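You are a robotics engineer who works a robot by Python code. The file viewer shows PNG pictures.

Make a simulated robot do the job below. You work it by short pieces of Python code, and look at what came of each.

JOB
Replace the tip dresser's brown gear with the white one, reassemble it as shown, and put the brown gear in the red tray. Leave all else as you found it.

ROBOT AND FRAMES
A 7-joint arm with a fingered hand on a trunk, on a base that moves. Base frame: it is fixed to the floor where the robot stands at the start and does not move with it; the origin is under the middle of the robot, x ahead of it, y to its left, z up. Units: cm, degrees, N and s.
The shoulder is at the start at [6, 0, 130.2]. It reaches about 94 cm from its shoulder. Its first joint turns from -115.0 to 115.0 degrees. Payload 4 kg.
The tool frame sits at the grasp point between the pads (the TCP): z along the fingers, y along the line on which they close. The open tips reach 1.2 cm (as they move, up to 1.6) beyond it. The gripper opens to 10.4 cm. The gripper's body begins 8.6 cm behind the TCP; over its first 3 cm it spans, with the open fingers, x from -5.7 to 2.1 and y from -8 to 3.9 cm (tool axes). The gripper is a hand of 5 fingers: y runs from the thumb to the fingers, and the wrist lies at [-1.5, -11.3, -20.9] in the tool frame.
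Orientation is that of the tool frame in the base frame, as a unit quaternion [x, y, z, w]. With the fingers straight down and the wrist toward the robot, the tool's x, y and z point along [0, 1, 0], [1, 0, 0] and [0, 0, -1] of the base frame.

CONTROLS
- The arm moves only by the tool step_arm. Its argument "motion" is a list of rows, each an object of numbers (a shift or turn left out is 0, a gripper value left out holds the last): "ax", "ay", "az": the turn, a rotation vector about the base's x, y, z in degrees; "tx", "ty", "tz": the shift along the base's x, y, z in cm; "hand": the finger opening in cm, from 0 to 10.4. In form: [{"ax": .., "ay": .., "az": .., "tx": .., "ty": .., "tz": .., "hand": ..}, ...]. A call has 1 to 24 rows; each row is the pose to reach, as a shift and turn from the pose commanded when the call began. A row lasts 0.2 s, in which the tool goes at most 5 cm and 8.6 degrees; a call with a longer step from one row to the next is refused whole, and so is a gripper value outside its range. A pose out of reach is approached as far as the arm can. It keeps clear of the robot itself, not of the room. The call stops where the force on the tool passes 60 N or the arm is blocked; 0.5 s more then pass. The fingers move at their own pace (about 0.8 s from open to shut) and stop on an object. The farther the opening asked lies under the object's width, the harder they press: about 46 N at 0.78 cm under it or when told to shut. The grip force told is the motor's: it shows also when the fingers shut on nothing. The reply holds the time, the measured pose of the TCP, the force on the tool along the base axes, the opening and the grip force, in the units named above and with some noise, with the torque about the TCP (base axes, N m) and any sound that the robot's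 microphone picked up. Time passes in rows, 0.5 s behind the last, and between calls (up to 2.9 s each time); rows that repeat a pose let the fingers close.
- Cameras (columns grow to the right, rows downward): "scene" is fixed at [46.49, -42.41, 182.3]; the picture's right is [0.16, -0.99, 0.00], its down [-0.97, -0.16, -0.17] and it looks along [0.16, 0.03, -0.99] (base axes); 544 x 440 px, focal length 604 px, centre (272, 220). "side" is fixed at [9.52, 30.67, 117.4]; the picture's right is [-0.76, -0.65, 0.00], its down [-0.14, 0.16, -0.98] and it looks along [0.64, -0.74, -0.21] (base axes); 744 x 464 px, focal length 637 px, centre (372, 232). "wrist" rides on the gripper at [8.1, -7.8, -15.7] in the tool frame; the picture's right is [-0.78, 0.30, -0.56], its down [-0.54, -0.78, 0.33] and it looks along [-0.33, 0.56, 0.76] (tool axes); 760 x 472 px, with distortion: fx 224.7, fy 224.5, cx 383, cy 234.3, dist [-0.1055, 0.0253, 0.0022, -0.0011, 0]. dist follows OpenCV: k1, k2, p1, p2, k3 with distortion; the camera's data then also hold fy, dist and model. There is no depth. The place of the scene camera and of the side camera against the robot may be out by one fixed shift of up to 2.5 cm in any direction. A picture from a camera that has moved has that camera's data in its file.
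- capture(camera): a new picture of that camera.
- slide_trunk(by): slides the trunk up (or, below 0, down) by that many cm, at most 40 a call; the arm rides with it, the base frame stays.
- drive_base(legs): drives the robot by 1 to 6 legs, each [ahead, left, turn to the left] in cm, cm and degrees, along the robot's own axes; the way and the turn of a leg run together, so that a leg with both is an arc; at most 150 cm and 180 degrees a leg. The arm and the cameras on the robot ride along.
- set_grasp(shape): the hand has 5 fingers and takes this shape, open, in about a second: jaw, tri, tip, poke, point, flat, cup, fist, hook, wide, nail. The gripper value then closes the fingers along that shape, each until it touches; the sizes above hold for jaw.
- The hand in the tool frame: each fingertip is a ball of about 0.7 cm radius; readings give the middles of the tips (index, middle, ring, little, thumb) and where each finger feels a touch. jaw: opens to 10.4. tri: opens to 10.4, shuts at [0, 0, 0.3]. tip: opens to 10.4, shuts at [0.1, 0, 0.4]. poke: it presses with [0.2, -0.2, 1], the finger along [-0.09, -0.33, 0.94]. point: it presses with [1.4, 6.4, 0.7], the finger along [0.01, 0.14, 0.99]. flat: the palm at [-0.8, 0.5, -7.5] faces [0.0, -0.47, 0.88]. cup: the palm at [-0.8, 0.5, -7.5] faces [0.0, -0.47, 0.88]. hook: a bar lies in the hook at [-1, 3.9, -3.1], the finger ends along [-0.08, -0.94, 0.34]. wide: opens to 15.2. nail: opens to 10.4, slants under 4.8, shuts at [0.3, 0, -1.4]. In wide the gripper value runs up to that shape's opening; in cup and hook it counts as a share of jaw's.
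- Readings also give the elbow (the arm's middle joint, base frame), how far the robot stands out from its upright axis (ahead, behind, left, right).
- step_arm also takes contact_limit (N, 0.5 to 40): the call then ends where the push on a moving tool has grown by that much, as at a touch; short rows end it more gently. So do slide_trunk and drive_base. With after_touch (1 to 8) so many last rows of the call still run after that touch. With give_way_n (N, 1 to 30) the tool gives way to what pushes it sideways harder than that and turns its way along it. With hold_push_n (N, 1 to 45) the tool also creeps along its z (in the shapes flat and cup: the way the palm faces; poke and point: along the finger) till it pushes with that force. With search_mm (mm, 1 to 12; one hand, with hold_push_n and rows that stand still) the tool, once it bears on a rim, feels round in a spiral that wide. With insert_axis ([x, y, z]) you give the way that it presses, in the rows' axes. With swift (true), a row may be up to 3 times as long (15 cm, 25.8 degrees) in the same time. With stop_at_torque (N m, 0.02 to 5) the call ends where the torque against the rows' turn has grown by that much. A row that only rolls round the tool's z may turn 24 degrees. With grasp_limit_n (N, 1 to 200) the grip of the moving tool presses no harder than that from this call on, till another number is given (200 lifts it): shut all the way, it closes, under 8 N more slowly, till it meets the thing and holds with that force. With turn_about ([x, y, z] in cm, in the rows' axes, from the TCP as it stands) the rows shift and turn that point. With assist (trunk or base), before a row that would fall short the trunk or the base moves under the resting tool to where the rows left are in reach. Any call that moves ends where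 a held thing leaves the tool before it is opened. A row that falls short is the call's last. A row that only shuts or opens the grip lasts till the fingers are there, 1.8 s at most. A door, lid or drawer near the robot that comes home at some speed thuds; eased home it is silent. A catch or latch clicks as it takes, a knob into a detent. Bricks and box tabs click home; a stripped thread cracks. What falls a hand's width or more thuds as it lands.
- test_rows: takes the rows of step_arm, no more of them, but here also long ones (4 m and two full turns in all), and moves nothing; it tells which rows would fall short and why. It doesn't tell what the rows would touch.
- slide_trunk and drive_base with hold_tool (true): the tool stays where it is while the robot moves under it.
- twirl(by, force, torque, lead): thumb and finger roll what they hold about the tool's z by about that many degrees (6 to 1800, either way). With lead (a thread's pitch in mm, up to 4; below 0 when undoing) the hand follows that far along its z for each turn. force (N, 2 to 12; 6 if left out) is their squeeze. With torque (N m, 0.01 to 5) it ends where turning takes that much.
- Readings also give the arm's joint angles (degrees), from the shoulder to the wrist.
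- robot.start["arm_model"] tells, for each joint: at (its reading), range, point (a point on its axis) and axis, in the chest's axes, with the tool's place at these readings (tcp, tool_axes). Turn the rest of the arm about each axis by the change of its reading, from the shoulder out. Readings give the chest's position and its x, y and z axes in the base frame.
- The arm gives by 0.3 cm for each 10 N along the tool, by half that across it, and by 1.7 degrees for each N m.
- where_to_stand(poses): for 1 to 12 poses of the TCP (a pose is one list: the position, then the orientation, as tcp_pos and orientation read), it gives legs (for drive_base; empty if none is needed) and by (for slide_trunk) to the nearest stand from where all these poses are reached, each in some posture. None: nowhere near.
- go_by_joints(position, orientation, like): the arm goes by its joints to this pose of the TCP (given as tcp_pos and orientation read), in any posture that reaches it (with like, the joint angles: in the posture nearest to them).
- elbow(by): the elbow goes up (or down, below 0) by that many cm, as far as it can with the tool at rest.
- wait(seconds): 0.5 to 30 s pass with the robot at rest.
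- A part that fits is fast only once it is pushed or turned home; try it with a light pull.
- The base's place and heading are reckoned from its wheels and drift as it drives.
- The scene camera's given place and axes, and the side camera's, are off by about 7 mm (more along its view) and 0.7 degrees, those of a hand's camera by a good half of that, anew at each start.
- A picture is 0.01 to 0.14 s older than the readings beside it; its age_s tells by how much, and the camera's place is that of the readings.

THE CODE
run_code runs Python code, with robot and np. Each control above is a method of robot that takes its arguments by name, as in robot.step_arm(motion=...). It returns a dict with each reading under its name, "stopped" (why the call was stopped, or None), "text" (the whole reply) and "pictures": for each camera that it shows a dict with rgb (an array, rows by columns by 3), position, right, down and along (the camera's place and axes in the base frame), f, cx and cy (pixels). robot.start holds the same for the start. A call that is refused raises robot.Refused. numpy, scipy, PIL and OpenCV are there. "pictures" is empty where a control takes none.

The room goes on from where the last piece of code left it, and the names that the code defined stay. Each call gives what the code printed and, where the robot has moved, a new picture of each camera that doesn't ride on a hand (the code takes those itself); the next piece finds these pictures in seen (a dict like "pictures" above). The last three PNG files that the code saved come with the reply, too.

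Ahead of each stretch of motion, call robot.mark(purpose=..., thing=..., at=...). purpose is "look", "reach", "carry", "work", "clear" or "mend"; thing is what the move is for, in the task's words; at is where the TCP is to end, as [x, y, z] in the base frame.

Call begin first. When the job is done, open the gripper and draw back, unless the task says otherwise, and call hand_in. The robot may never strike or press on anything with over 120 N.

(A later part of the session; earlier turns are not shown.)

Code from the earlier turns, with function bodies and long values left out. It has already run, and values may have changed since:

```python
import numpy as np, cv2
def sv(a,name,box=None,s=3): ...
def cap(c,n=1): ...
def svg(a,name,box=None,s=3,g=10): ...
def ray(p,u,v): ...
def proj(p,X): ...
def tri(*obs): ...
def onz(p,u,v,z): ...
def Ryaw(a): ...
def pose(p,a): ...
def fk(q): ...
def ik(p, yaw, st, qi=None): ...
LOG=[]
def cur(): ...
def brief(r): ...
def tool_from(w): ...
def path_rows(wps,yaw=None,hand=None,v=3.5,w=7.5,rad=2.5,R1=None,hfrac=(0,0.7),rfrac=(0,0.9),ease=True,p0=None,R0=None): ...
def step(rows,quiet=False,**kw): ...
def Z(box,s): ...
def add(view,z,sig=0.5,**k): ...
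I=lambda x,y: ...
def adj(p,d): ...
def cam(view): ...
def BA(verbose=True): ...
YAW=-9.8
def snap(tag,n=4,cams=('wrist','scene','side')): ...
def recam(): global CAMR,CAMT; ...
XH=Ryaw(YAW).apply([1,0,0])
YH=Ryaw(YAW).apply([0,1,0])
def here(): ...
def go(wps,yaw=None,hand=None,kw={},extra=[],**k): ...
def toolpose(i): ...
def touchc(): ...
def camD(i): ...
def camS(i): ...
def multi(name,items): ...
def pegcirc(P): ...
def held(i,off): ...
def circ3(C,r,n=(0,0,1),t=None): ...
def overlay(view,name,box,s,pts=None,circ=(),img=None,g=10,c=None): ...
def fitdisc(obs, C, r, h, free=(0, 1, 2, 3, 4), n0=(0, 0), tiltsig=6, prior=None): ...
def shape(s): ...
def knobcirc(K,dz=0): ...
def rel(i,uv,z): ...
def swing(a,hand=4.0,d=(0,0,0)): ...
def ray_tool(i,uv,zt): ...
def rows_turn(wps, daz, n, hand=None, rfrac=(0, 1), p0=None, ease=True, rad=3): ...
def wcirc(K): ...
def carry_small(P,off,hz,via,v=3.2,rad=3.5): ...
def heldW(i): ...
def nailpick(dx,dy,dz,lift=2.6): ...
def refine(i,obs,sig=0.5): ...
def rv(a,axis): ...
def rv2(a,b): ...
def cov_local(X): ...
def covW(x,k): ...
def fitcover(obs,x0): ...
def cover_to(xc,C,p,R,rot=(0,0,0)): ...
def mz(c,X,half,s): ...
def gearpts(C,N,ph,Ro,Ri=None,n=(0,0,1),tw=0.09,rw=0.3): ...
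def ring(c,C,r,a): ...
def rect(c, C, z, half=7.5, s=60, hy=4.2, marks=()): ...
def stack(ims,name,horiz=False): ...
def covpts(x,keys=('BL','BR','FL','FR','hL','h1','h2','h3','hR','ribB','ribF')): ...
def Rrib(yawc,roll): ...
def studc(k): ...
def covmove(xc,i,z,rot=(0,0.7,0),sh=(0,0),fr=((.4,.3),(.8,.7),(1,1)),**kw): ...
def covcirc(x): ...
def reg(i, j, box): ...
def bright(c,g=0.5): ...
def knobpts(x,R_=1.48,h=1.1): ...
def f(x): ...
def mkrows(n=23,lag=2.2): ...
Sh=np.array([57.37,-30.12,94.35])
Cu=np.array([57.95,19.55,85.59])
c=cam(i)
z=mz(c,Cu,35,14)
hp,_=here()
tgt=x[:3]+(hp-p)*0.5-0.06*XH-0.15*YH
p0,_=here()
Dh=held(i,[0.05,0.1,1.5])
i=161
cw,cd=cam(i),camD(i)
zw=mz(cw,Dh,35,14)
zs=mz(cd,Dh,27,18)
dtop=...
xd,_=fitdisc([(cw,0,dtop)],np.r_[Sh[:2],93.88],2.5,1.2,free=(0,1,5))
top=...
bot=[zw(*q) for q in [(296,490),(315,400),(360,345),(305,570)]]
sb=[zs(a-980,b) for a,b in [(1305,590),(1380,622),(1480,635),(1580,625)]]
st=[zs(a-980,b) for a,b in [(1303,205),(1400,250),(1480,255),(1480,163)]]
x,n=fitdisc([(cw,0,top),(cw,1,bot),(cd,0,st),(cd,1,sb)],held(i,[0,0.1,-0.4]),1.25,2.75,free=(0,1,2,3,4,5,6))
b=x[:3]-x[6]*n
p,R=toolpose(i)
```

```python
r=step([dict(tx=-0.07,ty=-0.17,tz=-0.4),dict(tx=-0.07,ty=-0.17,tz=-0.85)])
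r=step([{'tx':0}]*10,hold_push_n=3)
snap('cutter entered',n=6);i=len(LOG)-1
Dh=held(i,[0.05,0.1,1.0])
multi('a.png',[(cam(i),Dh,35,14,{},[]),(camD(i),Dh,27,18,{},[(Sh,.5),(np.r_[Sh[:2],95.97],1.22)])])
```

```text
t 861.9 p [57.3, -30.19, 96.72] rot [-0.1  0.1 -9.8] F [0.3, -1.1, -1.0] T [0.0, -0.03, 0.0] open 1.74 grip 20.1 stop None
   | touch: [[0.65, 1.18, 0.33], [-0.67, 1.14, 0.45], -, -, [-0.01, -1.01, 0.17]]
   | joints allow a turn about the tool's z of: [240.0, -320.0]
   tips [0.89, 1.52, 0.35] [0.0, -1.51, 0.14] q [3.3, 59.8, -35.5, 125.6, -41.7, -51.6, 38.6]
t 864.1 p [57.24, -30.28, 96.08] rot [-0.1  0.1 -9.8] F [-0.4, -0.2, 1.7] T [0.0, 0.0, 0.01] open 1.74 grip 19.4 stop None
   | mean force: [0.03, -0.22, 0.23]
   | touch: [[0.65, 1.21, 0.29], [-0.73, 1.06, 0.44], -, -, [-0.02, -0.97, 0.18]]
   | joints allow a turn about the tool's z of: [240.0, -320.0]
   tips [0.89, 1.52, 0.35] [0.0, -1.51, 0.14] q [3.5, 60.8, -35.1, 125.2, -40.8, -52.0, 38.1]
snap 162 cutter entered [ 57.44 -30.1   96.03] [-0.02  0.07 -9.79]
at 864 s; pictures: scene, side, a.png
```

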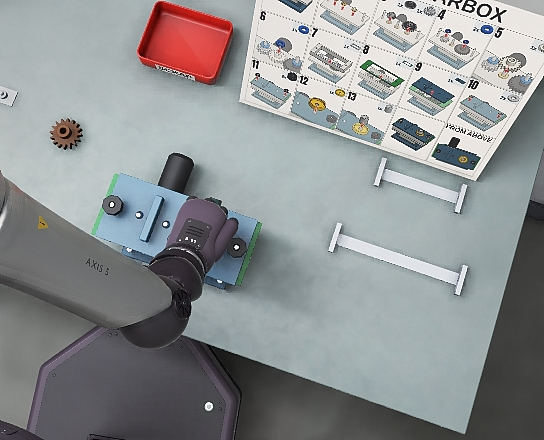

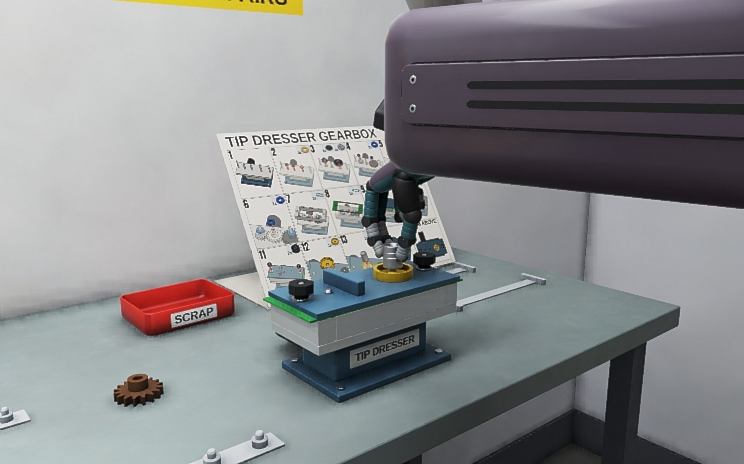

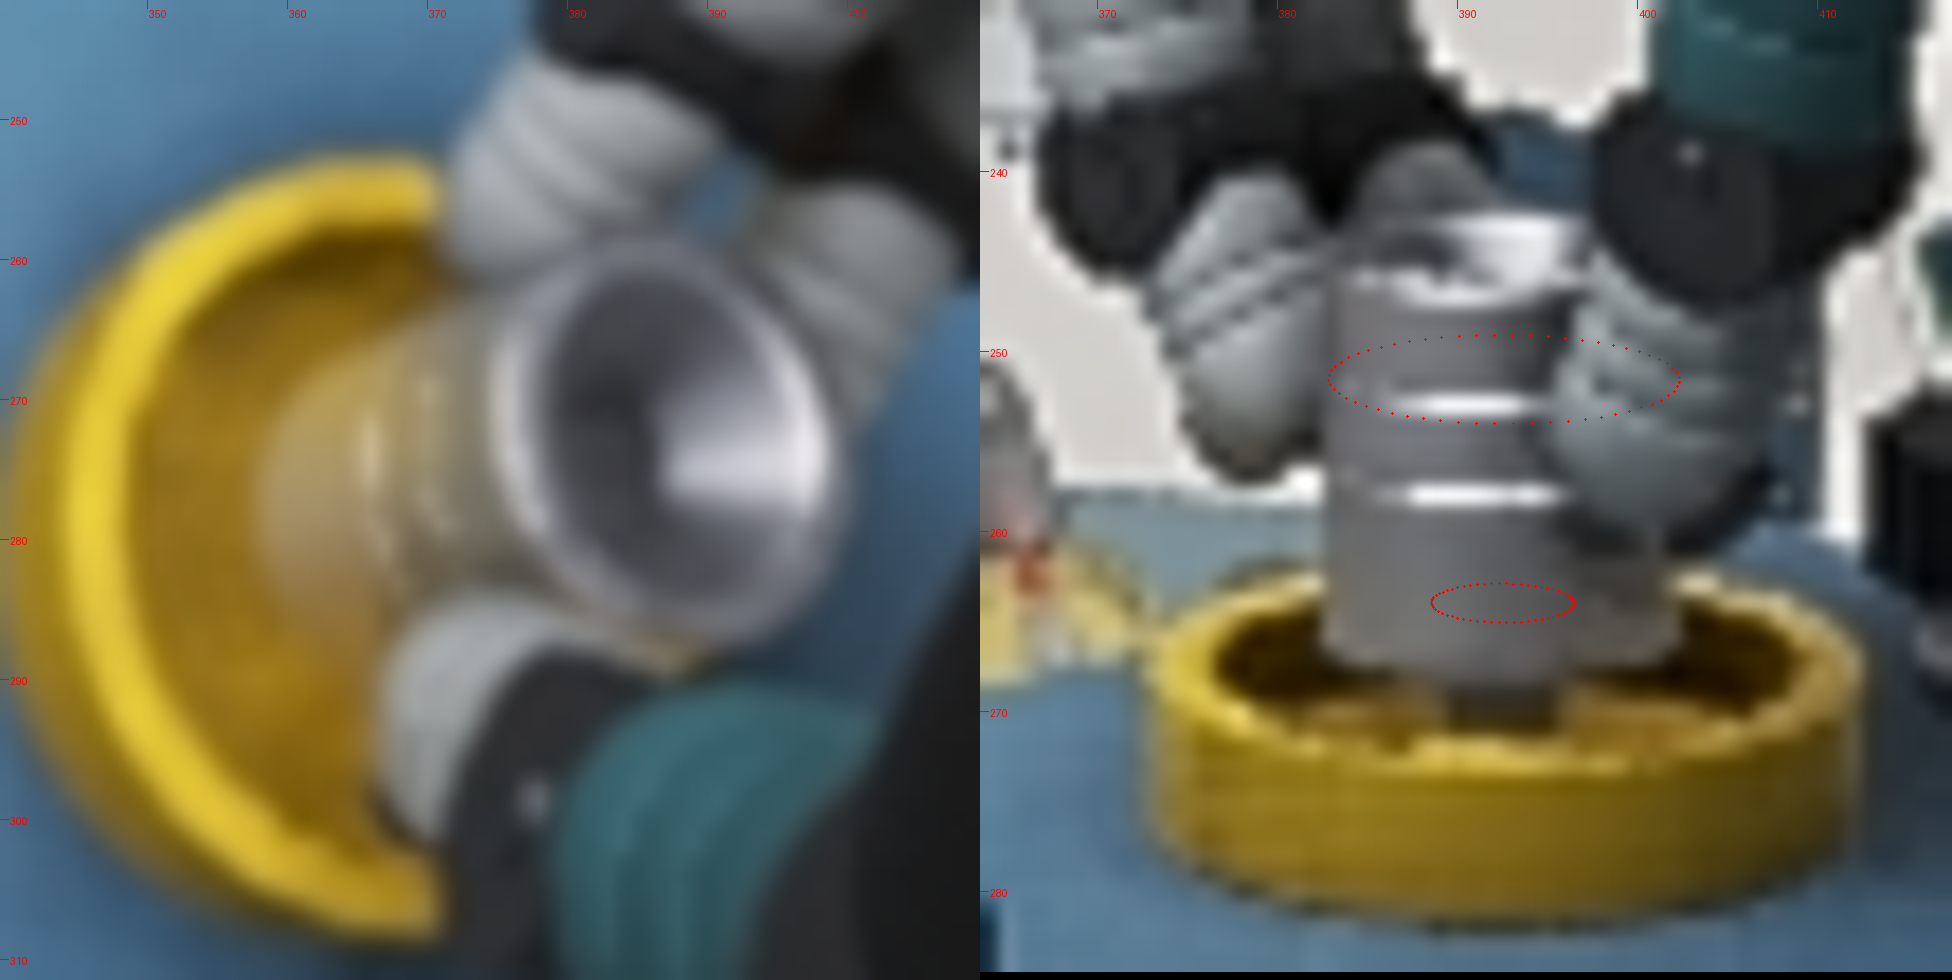

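```python
robot.mark(purpose='work',thing='cutter: press it home',at=[57.3,-30.2,95.2])
r=step([{'tx':0}]*9,hold_push_n=10)
snap('cutter pressed',n=6);i=len(LOG)-1
multi('a.png',[(camD(0),Dh,27,18,{},[(np.r_[Sh[:2],95.97],1.22)]),(camD(i),Dh,27,18,{},[(np.r_[Sh[:2],95.97],1.22)])])
```

```text
t 866.3 p [57.25, -30.3, 95.58] rot [ 0.1 -0.1 -9.8] F [-1.5, -0.2, 8.7] T [-0.03, 0.01, 0.01] open 1.75 grip 19.9 stop None
   | mean force: [-0.89, -0.24, 4.94]
   | touch: [[0.7, 1.19, 0.27], [-0.72, 1.05, 0.48], -, -, [-0.02, -1.08, 0.21]]
   | joints allow a turn about the tool's z of: [240.0, -320.0]
   tips [0.89, 1.52, 0.35] [0.0, -1.51, 0.14] q [3.7, 61.8, -34.7, 124.7, -39.9, -52.4, 37.7]
snap 163 cutter pressed [ 57.37 -30.23  95.56] [-0.01 -0.08 -9.74]
at 866 s; pictures: scene, side, a.png
```

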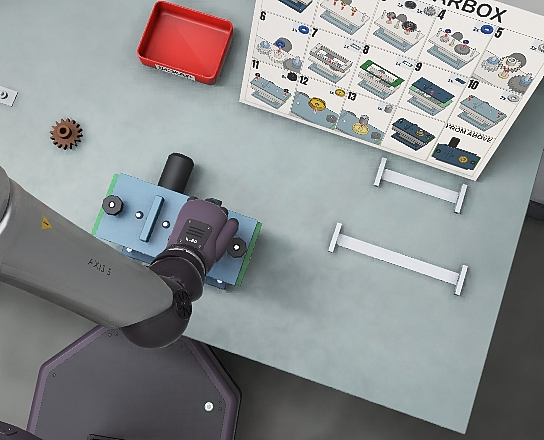

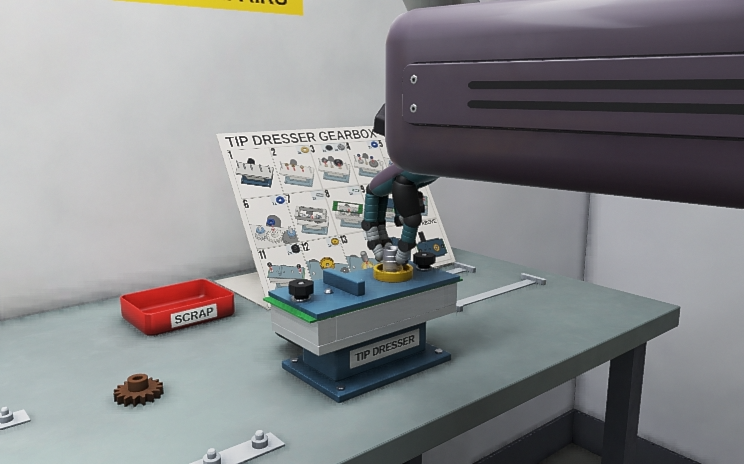

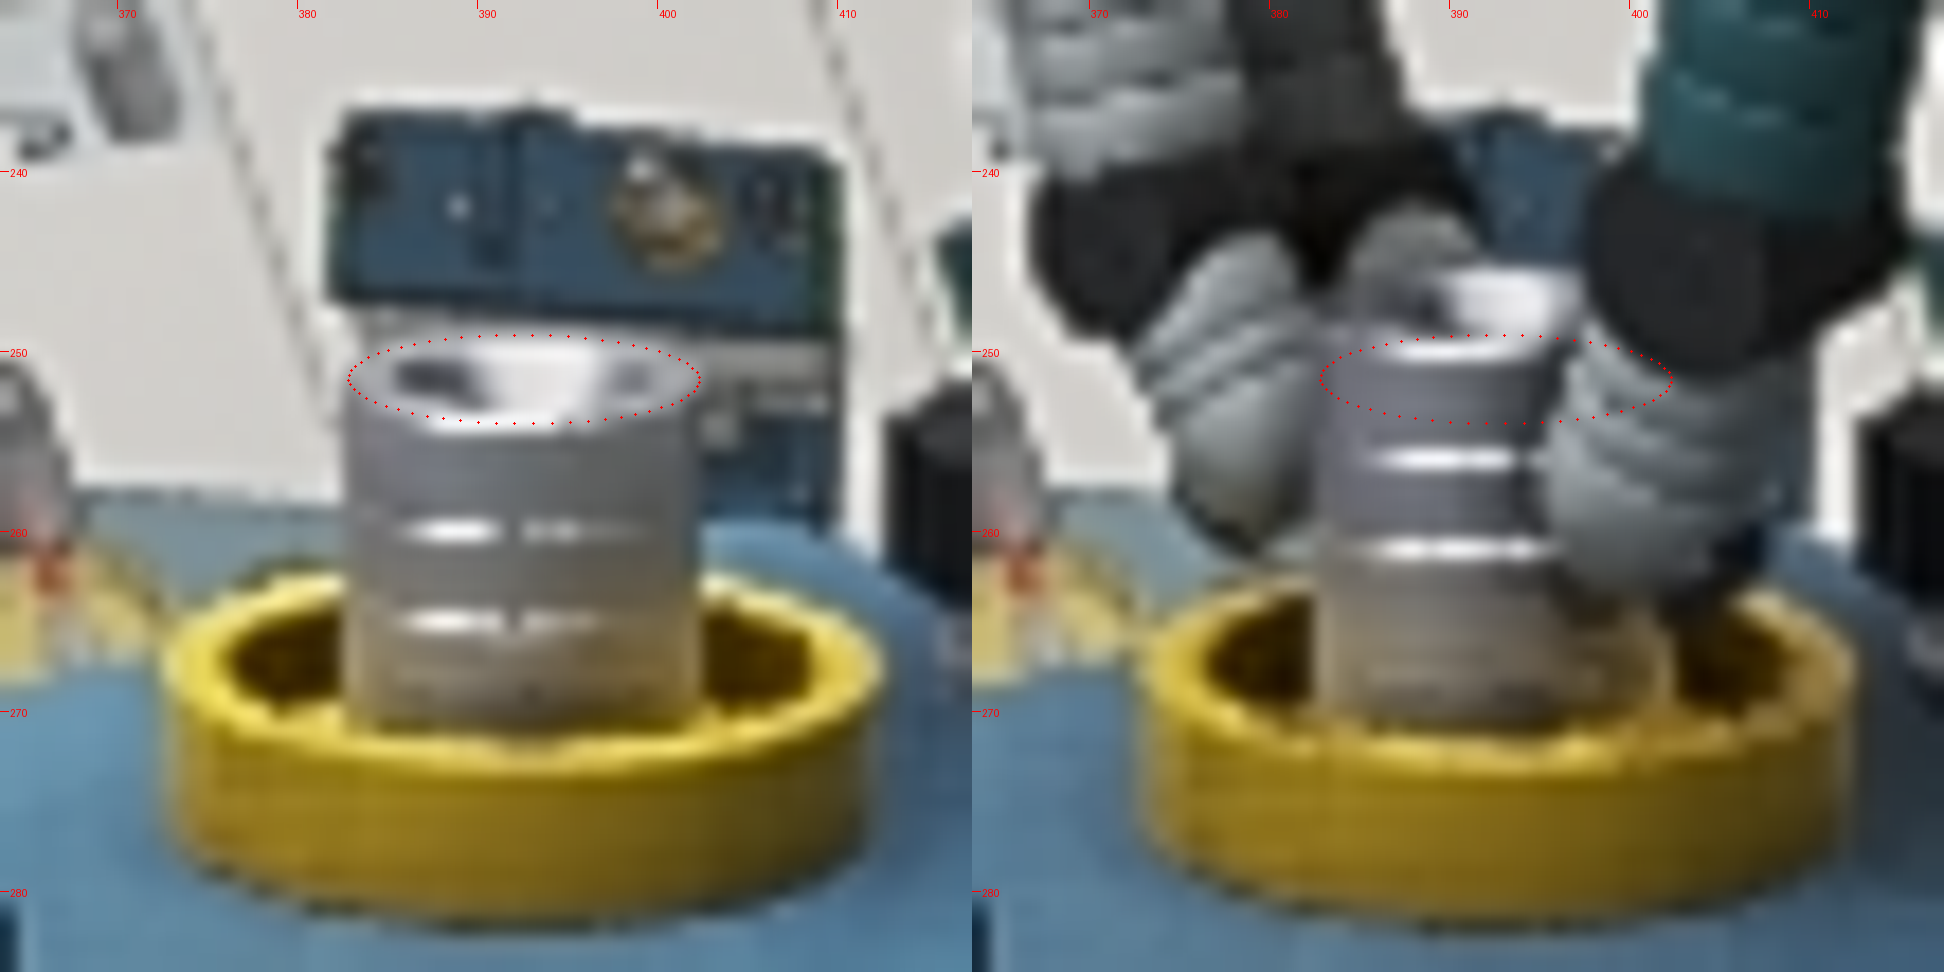

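```python
r=step([{'tx':0}]*12,hold_push_n=18)
snap('cutter pressed2',n=6);i=len(LOG)-1
multi('a.png',[(camD(0),Dh,27,18,{},[(np.r_[Sh[:2],95.97],1.22)]),(camD(i),Dh,27,18,{},[(np.r_[Sh[:2],95.97],1.22)])])
```

```text
t 868.9 p [57.38, -30.18, 95.01] rot [-0.2 -0.5 -9.8] F [-0.2, -0.4, 16.3] T [-0.05, -0.09, 0.01] open 1.75 grip 20.2 stop None
   | mean force: [-0.84, -1.2, 12.33]
   | touch: [[0.69, 1.15, 0.3], [-0.56, 1.08, 0.53], -, -, [0.03, -1.19, 0.27]]
   | joints allow a turn about the tool's z of: [240.0, -320.0]
   | heard: snap
   tips [0.92, 1.37, 0.22] [-0.11, -1.64, 0.17] q [4.0, 63.2, -34.2, 124.1, -38.6, -53.3, 36.9]
snap 164 cutter pressed2 [ 57.34 -30.19  94.99] [-0.15 -0.37 -9.75]
at 869 s; pictures: scene, side, a.png
```

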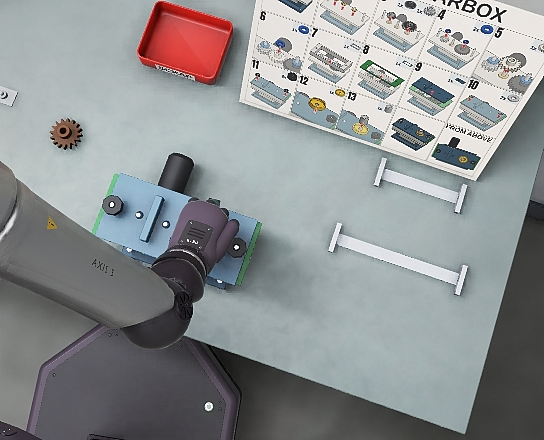

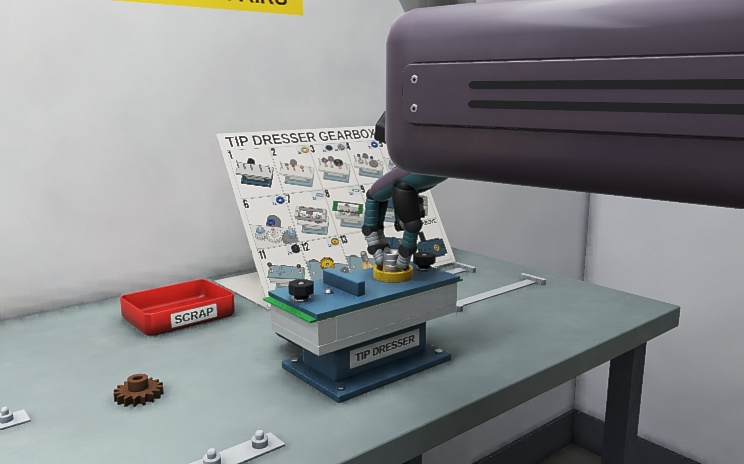

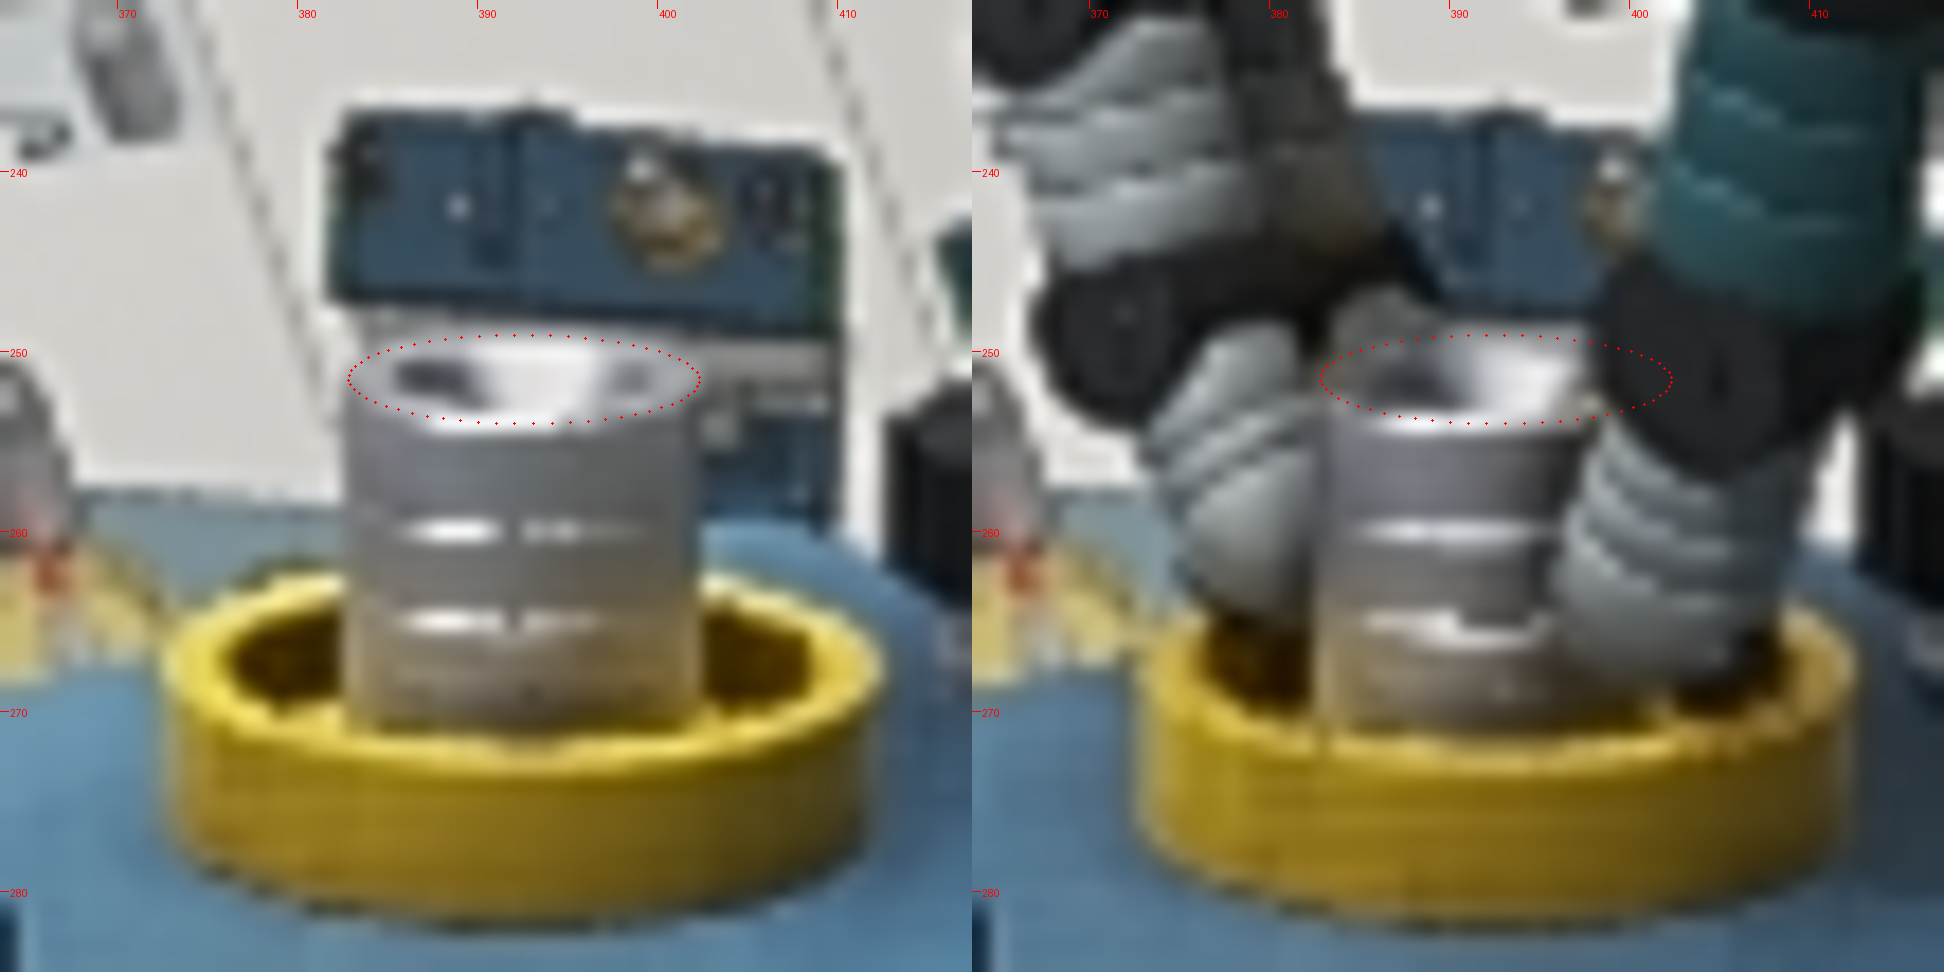

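```python
robot.mark(purpose='work',thing='cutter: light pull to check',at=[57.35,-30.2,95.2])
r=step([dict(tz=0.2),dict(tz=0.4),dict(tz=0.4),dict(tz=0.4)])
print('Fz',r['ft_force'])
```

```text
t 869.8 p [57.46, -30.28, 95.02] rot [-0.1 -0.2 -9.7] F [-1.4, -0.2, 8.0] T [0.01, -0.06, 0.11] open 1.75 grip 19.6 stop None
   | mean force: [-1.44, -0.78, 8.61]
   | touch: [[0.68, 1.22, 0.41], [-0.49, 1.05, 0.62], -, -, [-0.03, -1.06, 0.23]]
   | joints allow a turn about the tool's z of: [240.0, -320.0]
   tips [0.92, 1.37, 0.22] [0.02, -1.61, 0.27] q [4.0, 62.9, -34.2, 124.2, -39.0, -52.9, 37.0]
Fz [-1.4, -0.2, 8.0]
at 870 s; pictures: scene, side
```

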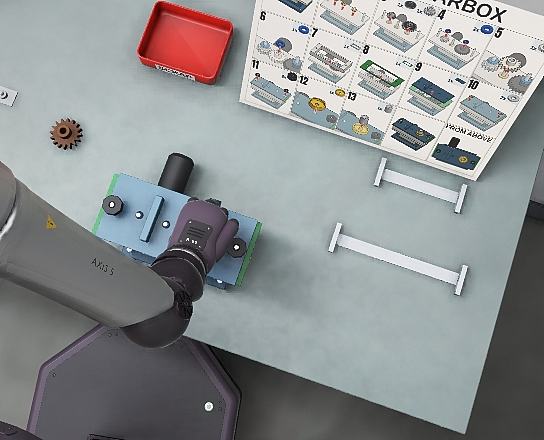

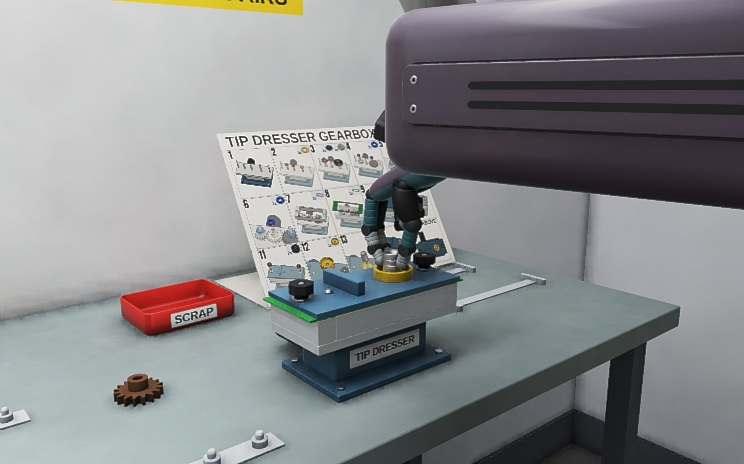

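```python
r=step([dict(tz=0.2),dict(tz=0.38),dict(tz=0.5),dict(tz=0.56),dict(tz=0.56),dict(tz=0.56),dict(tz=0.56)])
snap('cutter pulled',n=6);i=len(LOG)-1
multi('a.png',[(camD(0),Dh,27,18,{},[(np.r_[Sh[:2],95.97],1.22)]),(camD(i),Dh,27,18,{},[(np.r_[Sh[:2],95.97],1.22)])])
```

```text
t 871.3 p [57.39, -30.26, 95.09] rot [ 0.   0.  -9.7] F [-0.2, -2.3, -4.0] T [-0.05, -0.06, 0.04] open 1.63 grip 20.3 stop None
   | mean force: [-0.45, -2.43, -4.07]
   | touch: [[0.65, 1.26, 0.31], [-0.48, 1.18, 0.7], -, -, [0.08, -1.1, 0.19]]
   | joints allow a turn about the tool's z of: [240.0, -320.0]
   tips [0.84, 1.51, 0.37] [0.02, -1.61, 0.27] q [4.0, 62.5, -34.3, 124.5, -39.3, -52.8, 37.1]
snap 165 cutter pulled [ 57.49 -30.16  95.21] [ 0.   -0.09 -9.68]
at 871 s; pictures: scene, side, a.png
```

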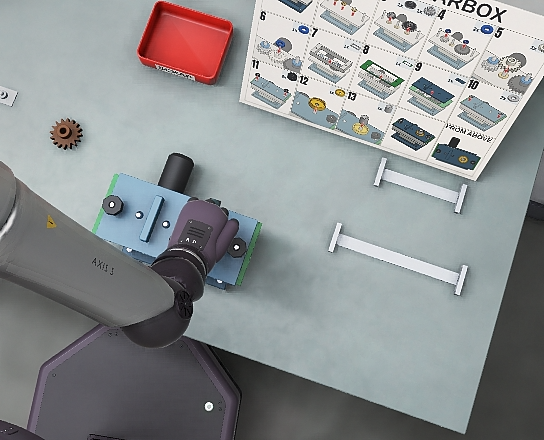

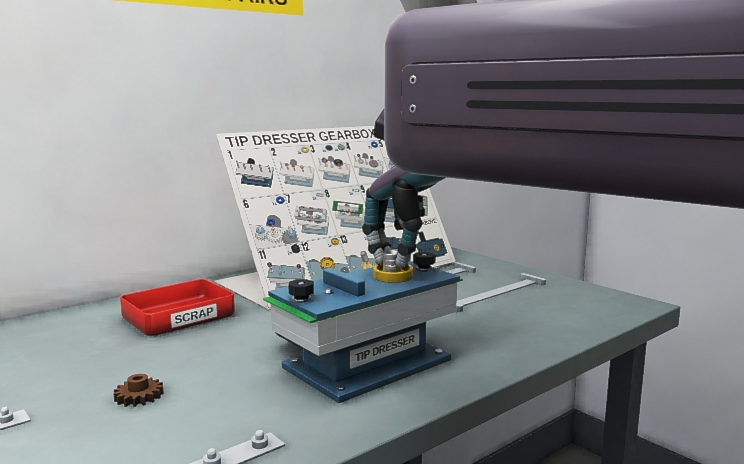

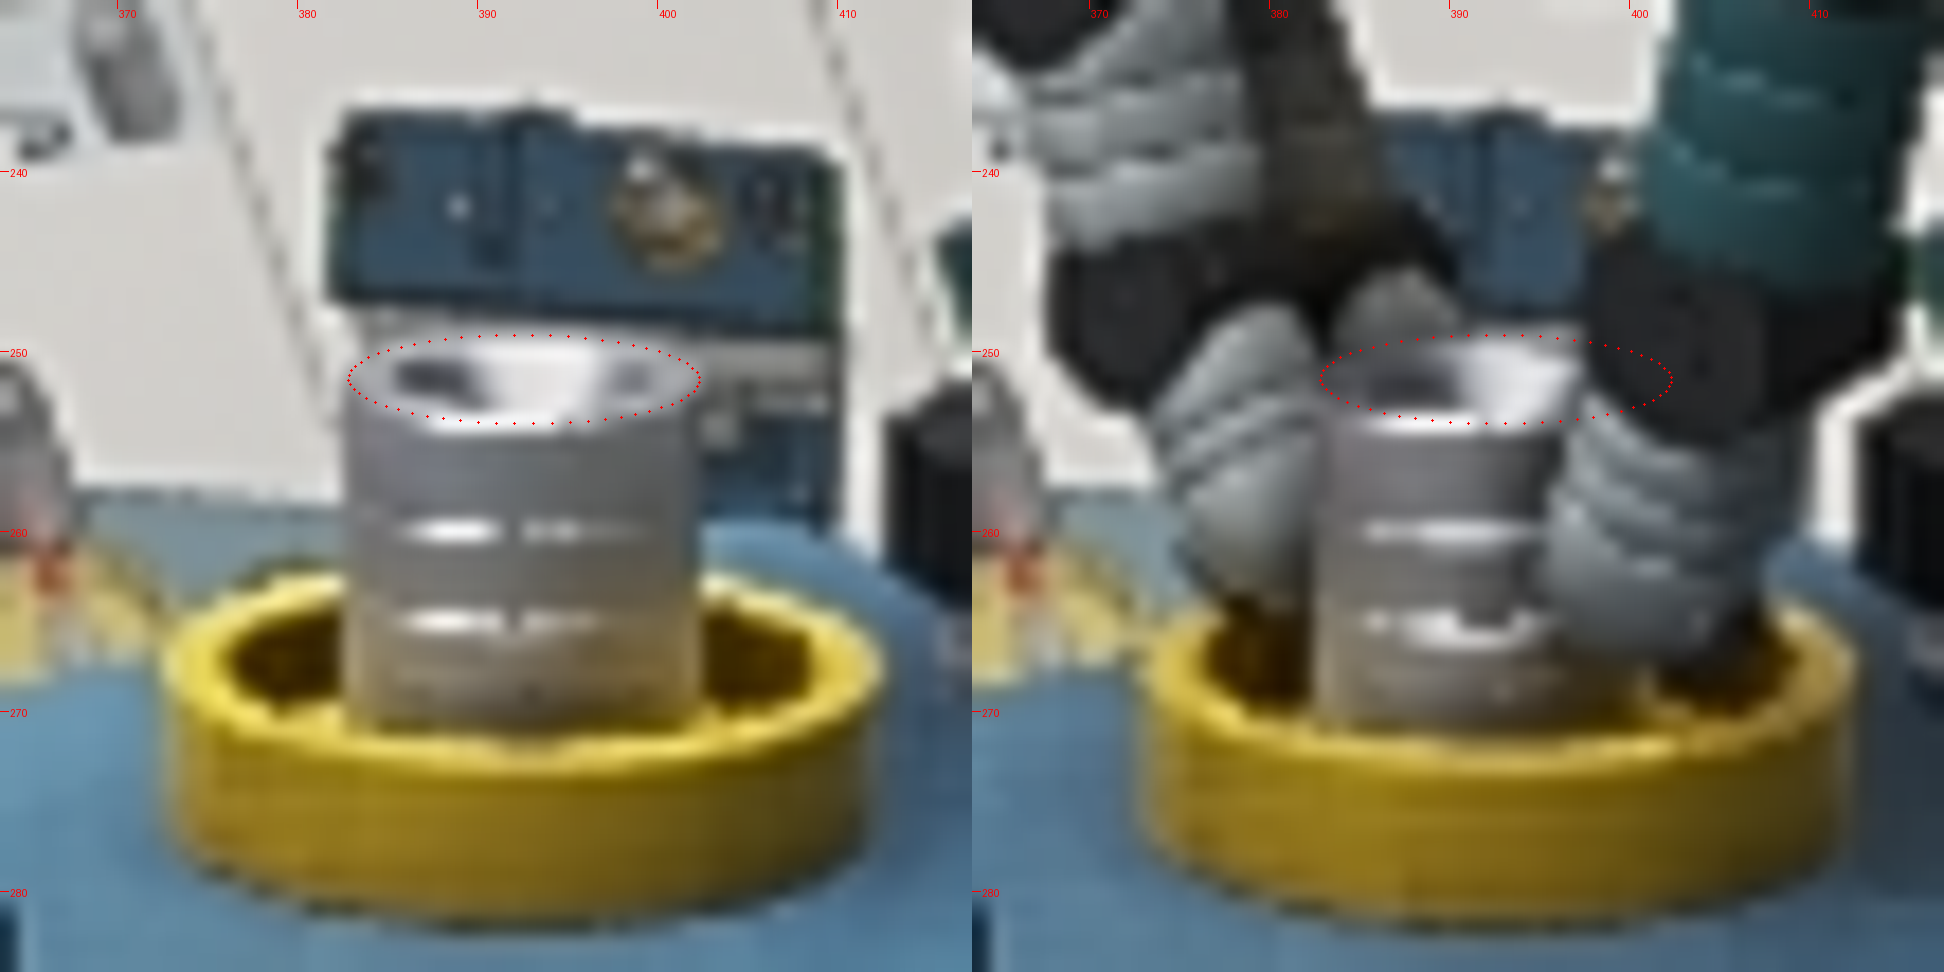

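```python
robot.mark(purpose='clear',thing='cutter',at=[57.4,-30.2,98.5])
r=step([dict(hand=2.2),dict(hand=2.8,tz=0.1),dict(hand=3.3,tz=0.4),dict(hand=3.4,tz=1.6)],grasp_limit_n=8)
robot.mark(purpose='reach',thing='brown gear',at=[72.45,-3.1,84.1])
p0,_=here()
r=go([(p0[0],p0[1],100),(66,-14,99),(72.45,-3.1,92),(72.45,-3.1,87.0)],yaw=YAW,hand=3.4,v=4.0,rad=3.0)
snap('above brown',n=6);i=len(LOG)-1
G=np.array([72.6,-3.0,84.05])
multi('a.png',[(cam(i),G,40,12,{'G':G},[(G,1.1),(np.r_[G[:2],82.9],2.68)]),(camD(i),G,35,13,{'G':G},[(G,1.1),(np.r_[G[:2],82.9],2.68)])])
Tc=np.array([90,-20,84.])
multi('b.png',[(camS(i),Tc,60,8,{'T':Tc},[]),(camD(i),Tc,70,7,{'T':Tc},[])])
print([(k,e['tag'],e['r']['tcp_pos'],e['r']['opening'],e['r']['gripper_force']) for k,e in enumerate(LOG) if 'brown' in e['tag'].lower()])
```

```text
t 874.0 p [57.42, -30.07, 96.86] rot [-0.1  0.1 -9.8] F [1.4, 0.3, 0.8] T [0.01, 0.02, 0.02] open 3.48 grip 0.0 stop None
   | joints allow a turn about the tool's z of: [240.0, -320.0]
   tips [0.91, 2.33, 0.43] [0.03, -2.47, 0.32] q [3.6, 59.1, -35.1, 125.8, -41.7, -51.1, 38.2]
t 877.8 p [72.37, -3.18, 87.11] rot [-0.1  0.1 -9.8] F [0.2, -0.3, -1.0] T [0.01, -0.02, 0.01] open 3.48 grip 0.0 stop None
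   | joints allow a turn about the tool's z of: [170.0, -360.0]
   tips [0.91, 2.33, 0.43] [0.03, -2.47, 0.32] q [-36.5, 75.0, -26.7, 99.7, -1.1, -21.0, 46.5]
snap 166 above brown [72.19 -3.19 87.06] [ 0.02  0.03 -9.83]
[(83, 'over brown', [58.2, -24.5, 94.84], 3.38, 0.1), (84, 'brown grip', [58.19, -24.47, 91.59], 1.77, 4.9), (85, 'brown up', [58.33, -24.67, 96.33], 1.75, 4.8), (86, 'brown down', [72.35, -3.1, 84.16], 1.84, 6.2), (166, 'above brown', [72.37, -3.18, 87.11], 3.48, 0.0)]
at 878 s; pictures: scene, side, a.png, b.png
```

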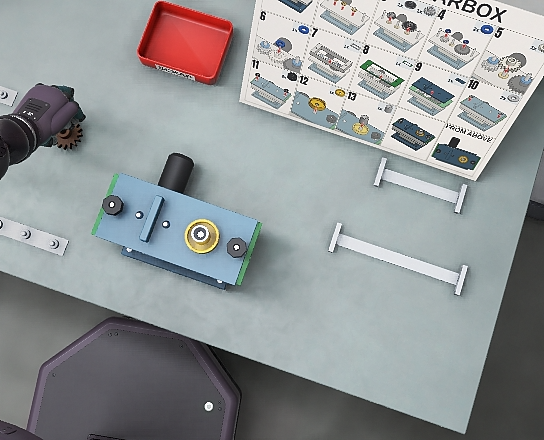

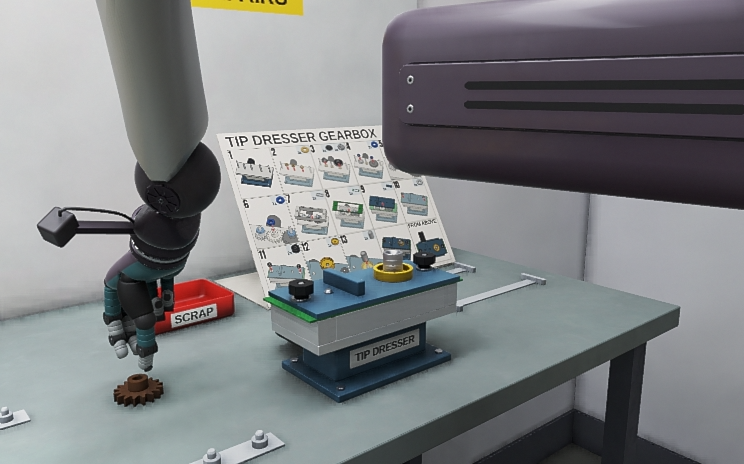

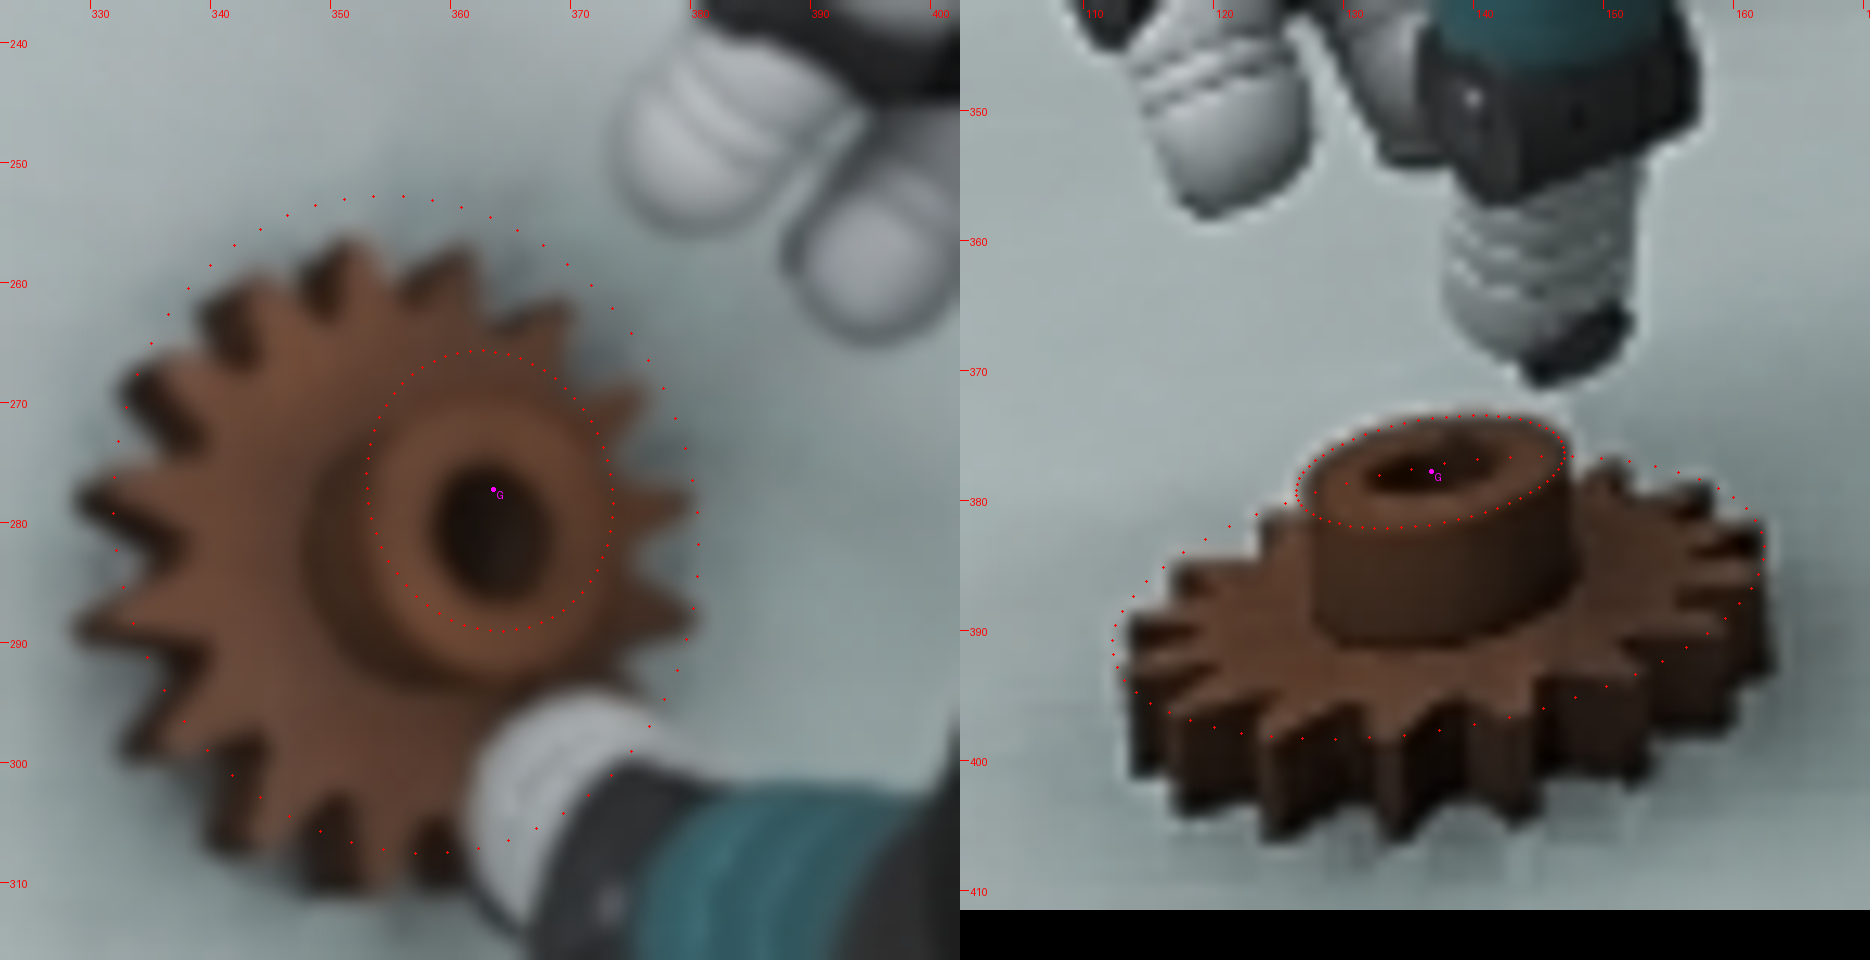

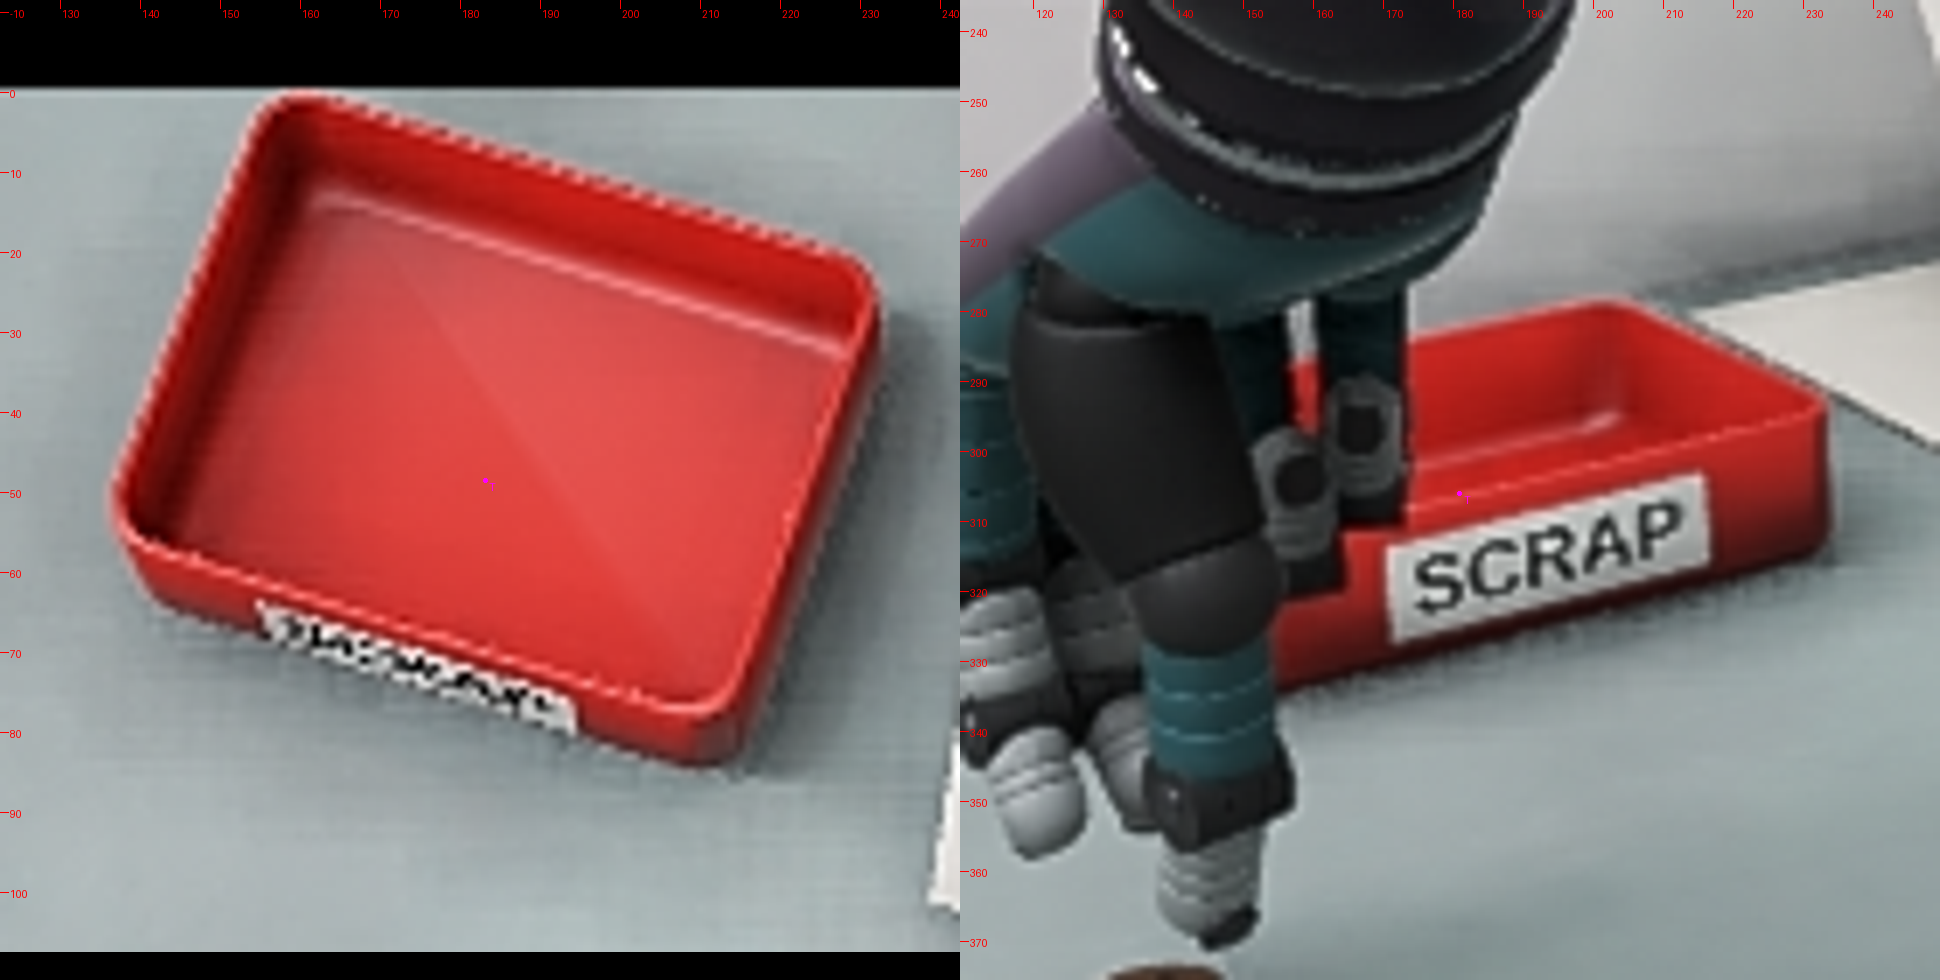

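```python
i=166;zw=mz(cam(i),G,40,12);X,off=rel(i,zw(492,533),84.05);print(X,off)
zs=mz(camS(i),Tc,60,8);zd=mz(camD(i),Tc,70,7)
rimc=np.array([onz(camS(i),*zs(*q),85.6) for q in [(270,80),(895,268),(730,725),(98,525)]]);print(rimc,rimc.mean(0))
for zz in (85,85.5,86,86.5): print(zz,onz(camS(i),*zs(730,700),zz),onz(camD(i),*zd(1826-960,402),zz))
hp,R=here();hub=hp+R.apply(off);print('hub',hub)
tgt=hub-0.1*XH-0.13*YH;tgt[2]=84.12
r=go([tgt],yaw=YAW,hand=3.0,v=1.2,extra=[{}])
r=step([dict(hand=2.2),dict(hand=1.0),dict(hand=1.0),dict(hand=1.0)],grasp_limit_n=8)
snap('brown gripped',n=6);i=len(LOG)-1
multi('a.png',[(cam(k),held(k,[0,0,0]),40,12,{},[]) for k in (86,i)])
T0=rimc.mean(0)+1.0*XH
p0,R0=here()
rows=path_rows([(p0[0],p0[1],91),(T0[0],T0[1],91),(T0[0],T0[1],85.0)],YAW,None,p0=p0,R0=R0,rad=3)
print(T0,robot.test_rows(motion=rows)['text'])
```

```text
[72.26 -3.07 84.05] [0.13 0.05 3.01]
[[ 97.53 -14.14  85.6 ]
 [ 95.42 -28.06  85.6 ]
 [ 84.75 -26.41  85.6 ]
 [ 86.99 -12.53  85.6 ]] [ 91.17 -20.29  85.6 ]
85 [ 85.54 -26.21  85.  ] [ 86.59 -27.13  85.  ]
85.5 [ 85.33 -26.29  85.5 ] [ 85.34 -26.22  85.5 ]
86 [ 85.13 -26.38  86.  ] [ 84.1 -25.3  86. ]
86.5 [ 84.92 -26.46  86.5 ] [ 82.85 -24.38  86.5 ]
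hub [72.35 -3.07 84.07]
t 879.1 p [72.37, -3.01, 84.24] rot [-0.1  0.1 -9.8] F [0.0, -0.1, 0.9] T [-0.01, -0.02, -0.02] open 2.96 grip 0.0 stop None
   | touch: [[0.65, 2.29, 1.24], -, -, -, -]
   | joints allow a turn about the tool's z of: [170.0, -360.0]
   tips [0.92, 2.23, 0.4] [-0.01, -2.31, 0.31] q [-37.1, 80.3, -27.2, 96.2, -0.2, -22.0, 48.7]
t 881.0 p [72.36, -3.02, 84.23] rot [-0.1  0.1 -9.8] F [0.6, -0.2, 1.4] T [0.01, 0.01, -0.02] open 2.03 grip 5.7 stop None
   | mean force: [0.24, 0.22, 0.71]
   | touch: [[0.6, 1.34, 0.57], [-0.56, 1.2, 0.25], -, -, [-0.02, -0.79, 0.19]]
   | joints allow a turn about the tool's z of: [170.0, -360.0]
   tips [0.85, 1.56, 0.46] [-0.07, -1.48, 0.23] q [-37.1, 80.3, -27.3, 96.2, -0.2, -22.0, 48.6]
snap 167 brown gripped [72.48 -3.16 84.22] [-0.03  0.01 -9.86]
[ 91.34 -19.3   85.6 ] every row is in reach
fingertips at the last pose, as now bent (base frame): [[92.9, -18.7, 84.5], [92.6, -20.4, 84.6], [90.2, -21.7, 91.2], [90.0, -22.8, 91.7], [89.7, -19.1, 84.6]]
at 881 s; pictures: scene, side, a.png
```

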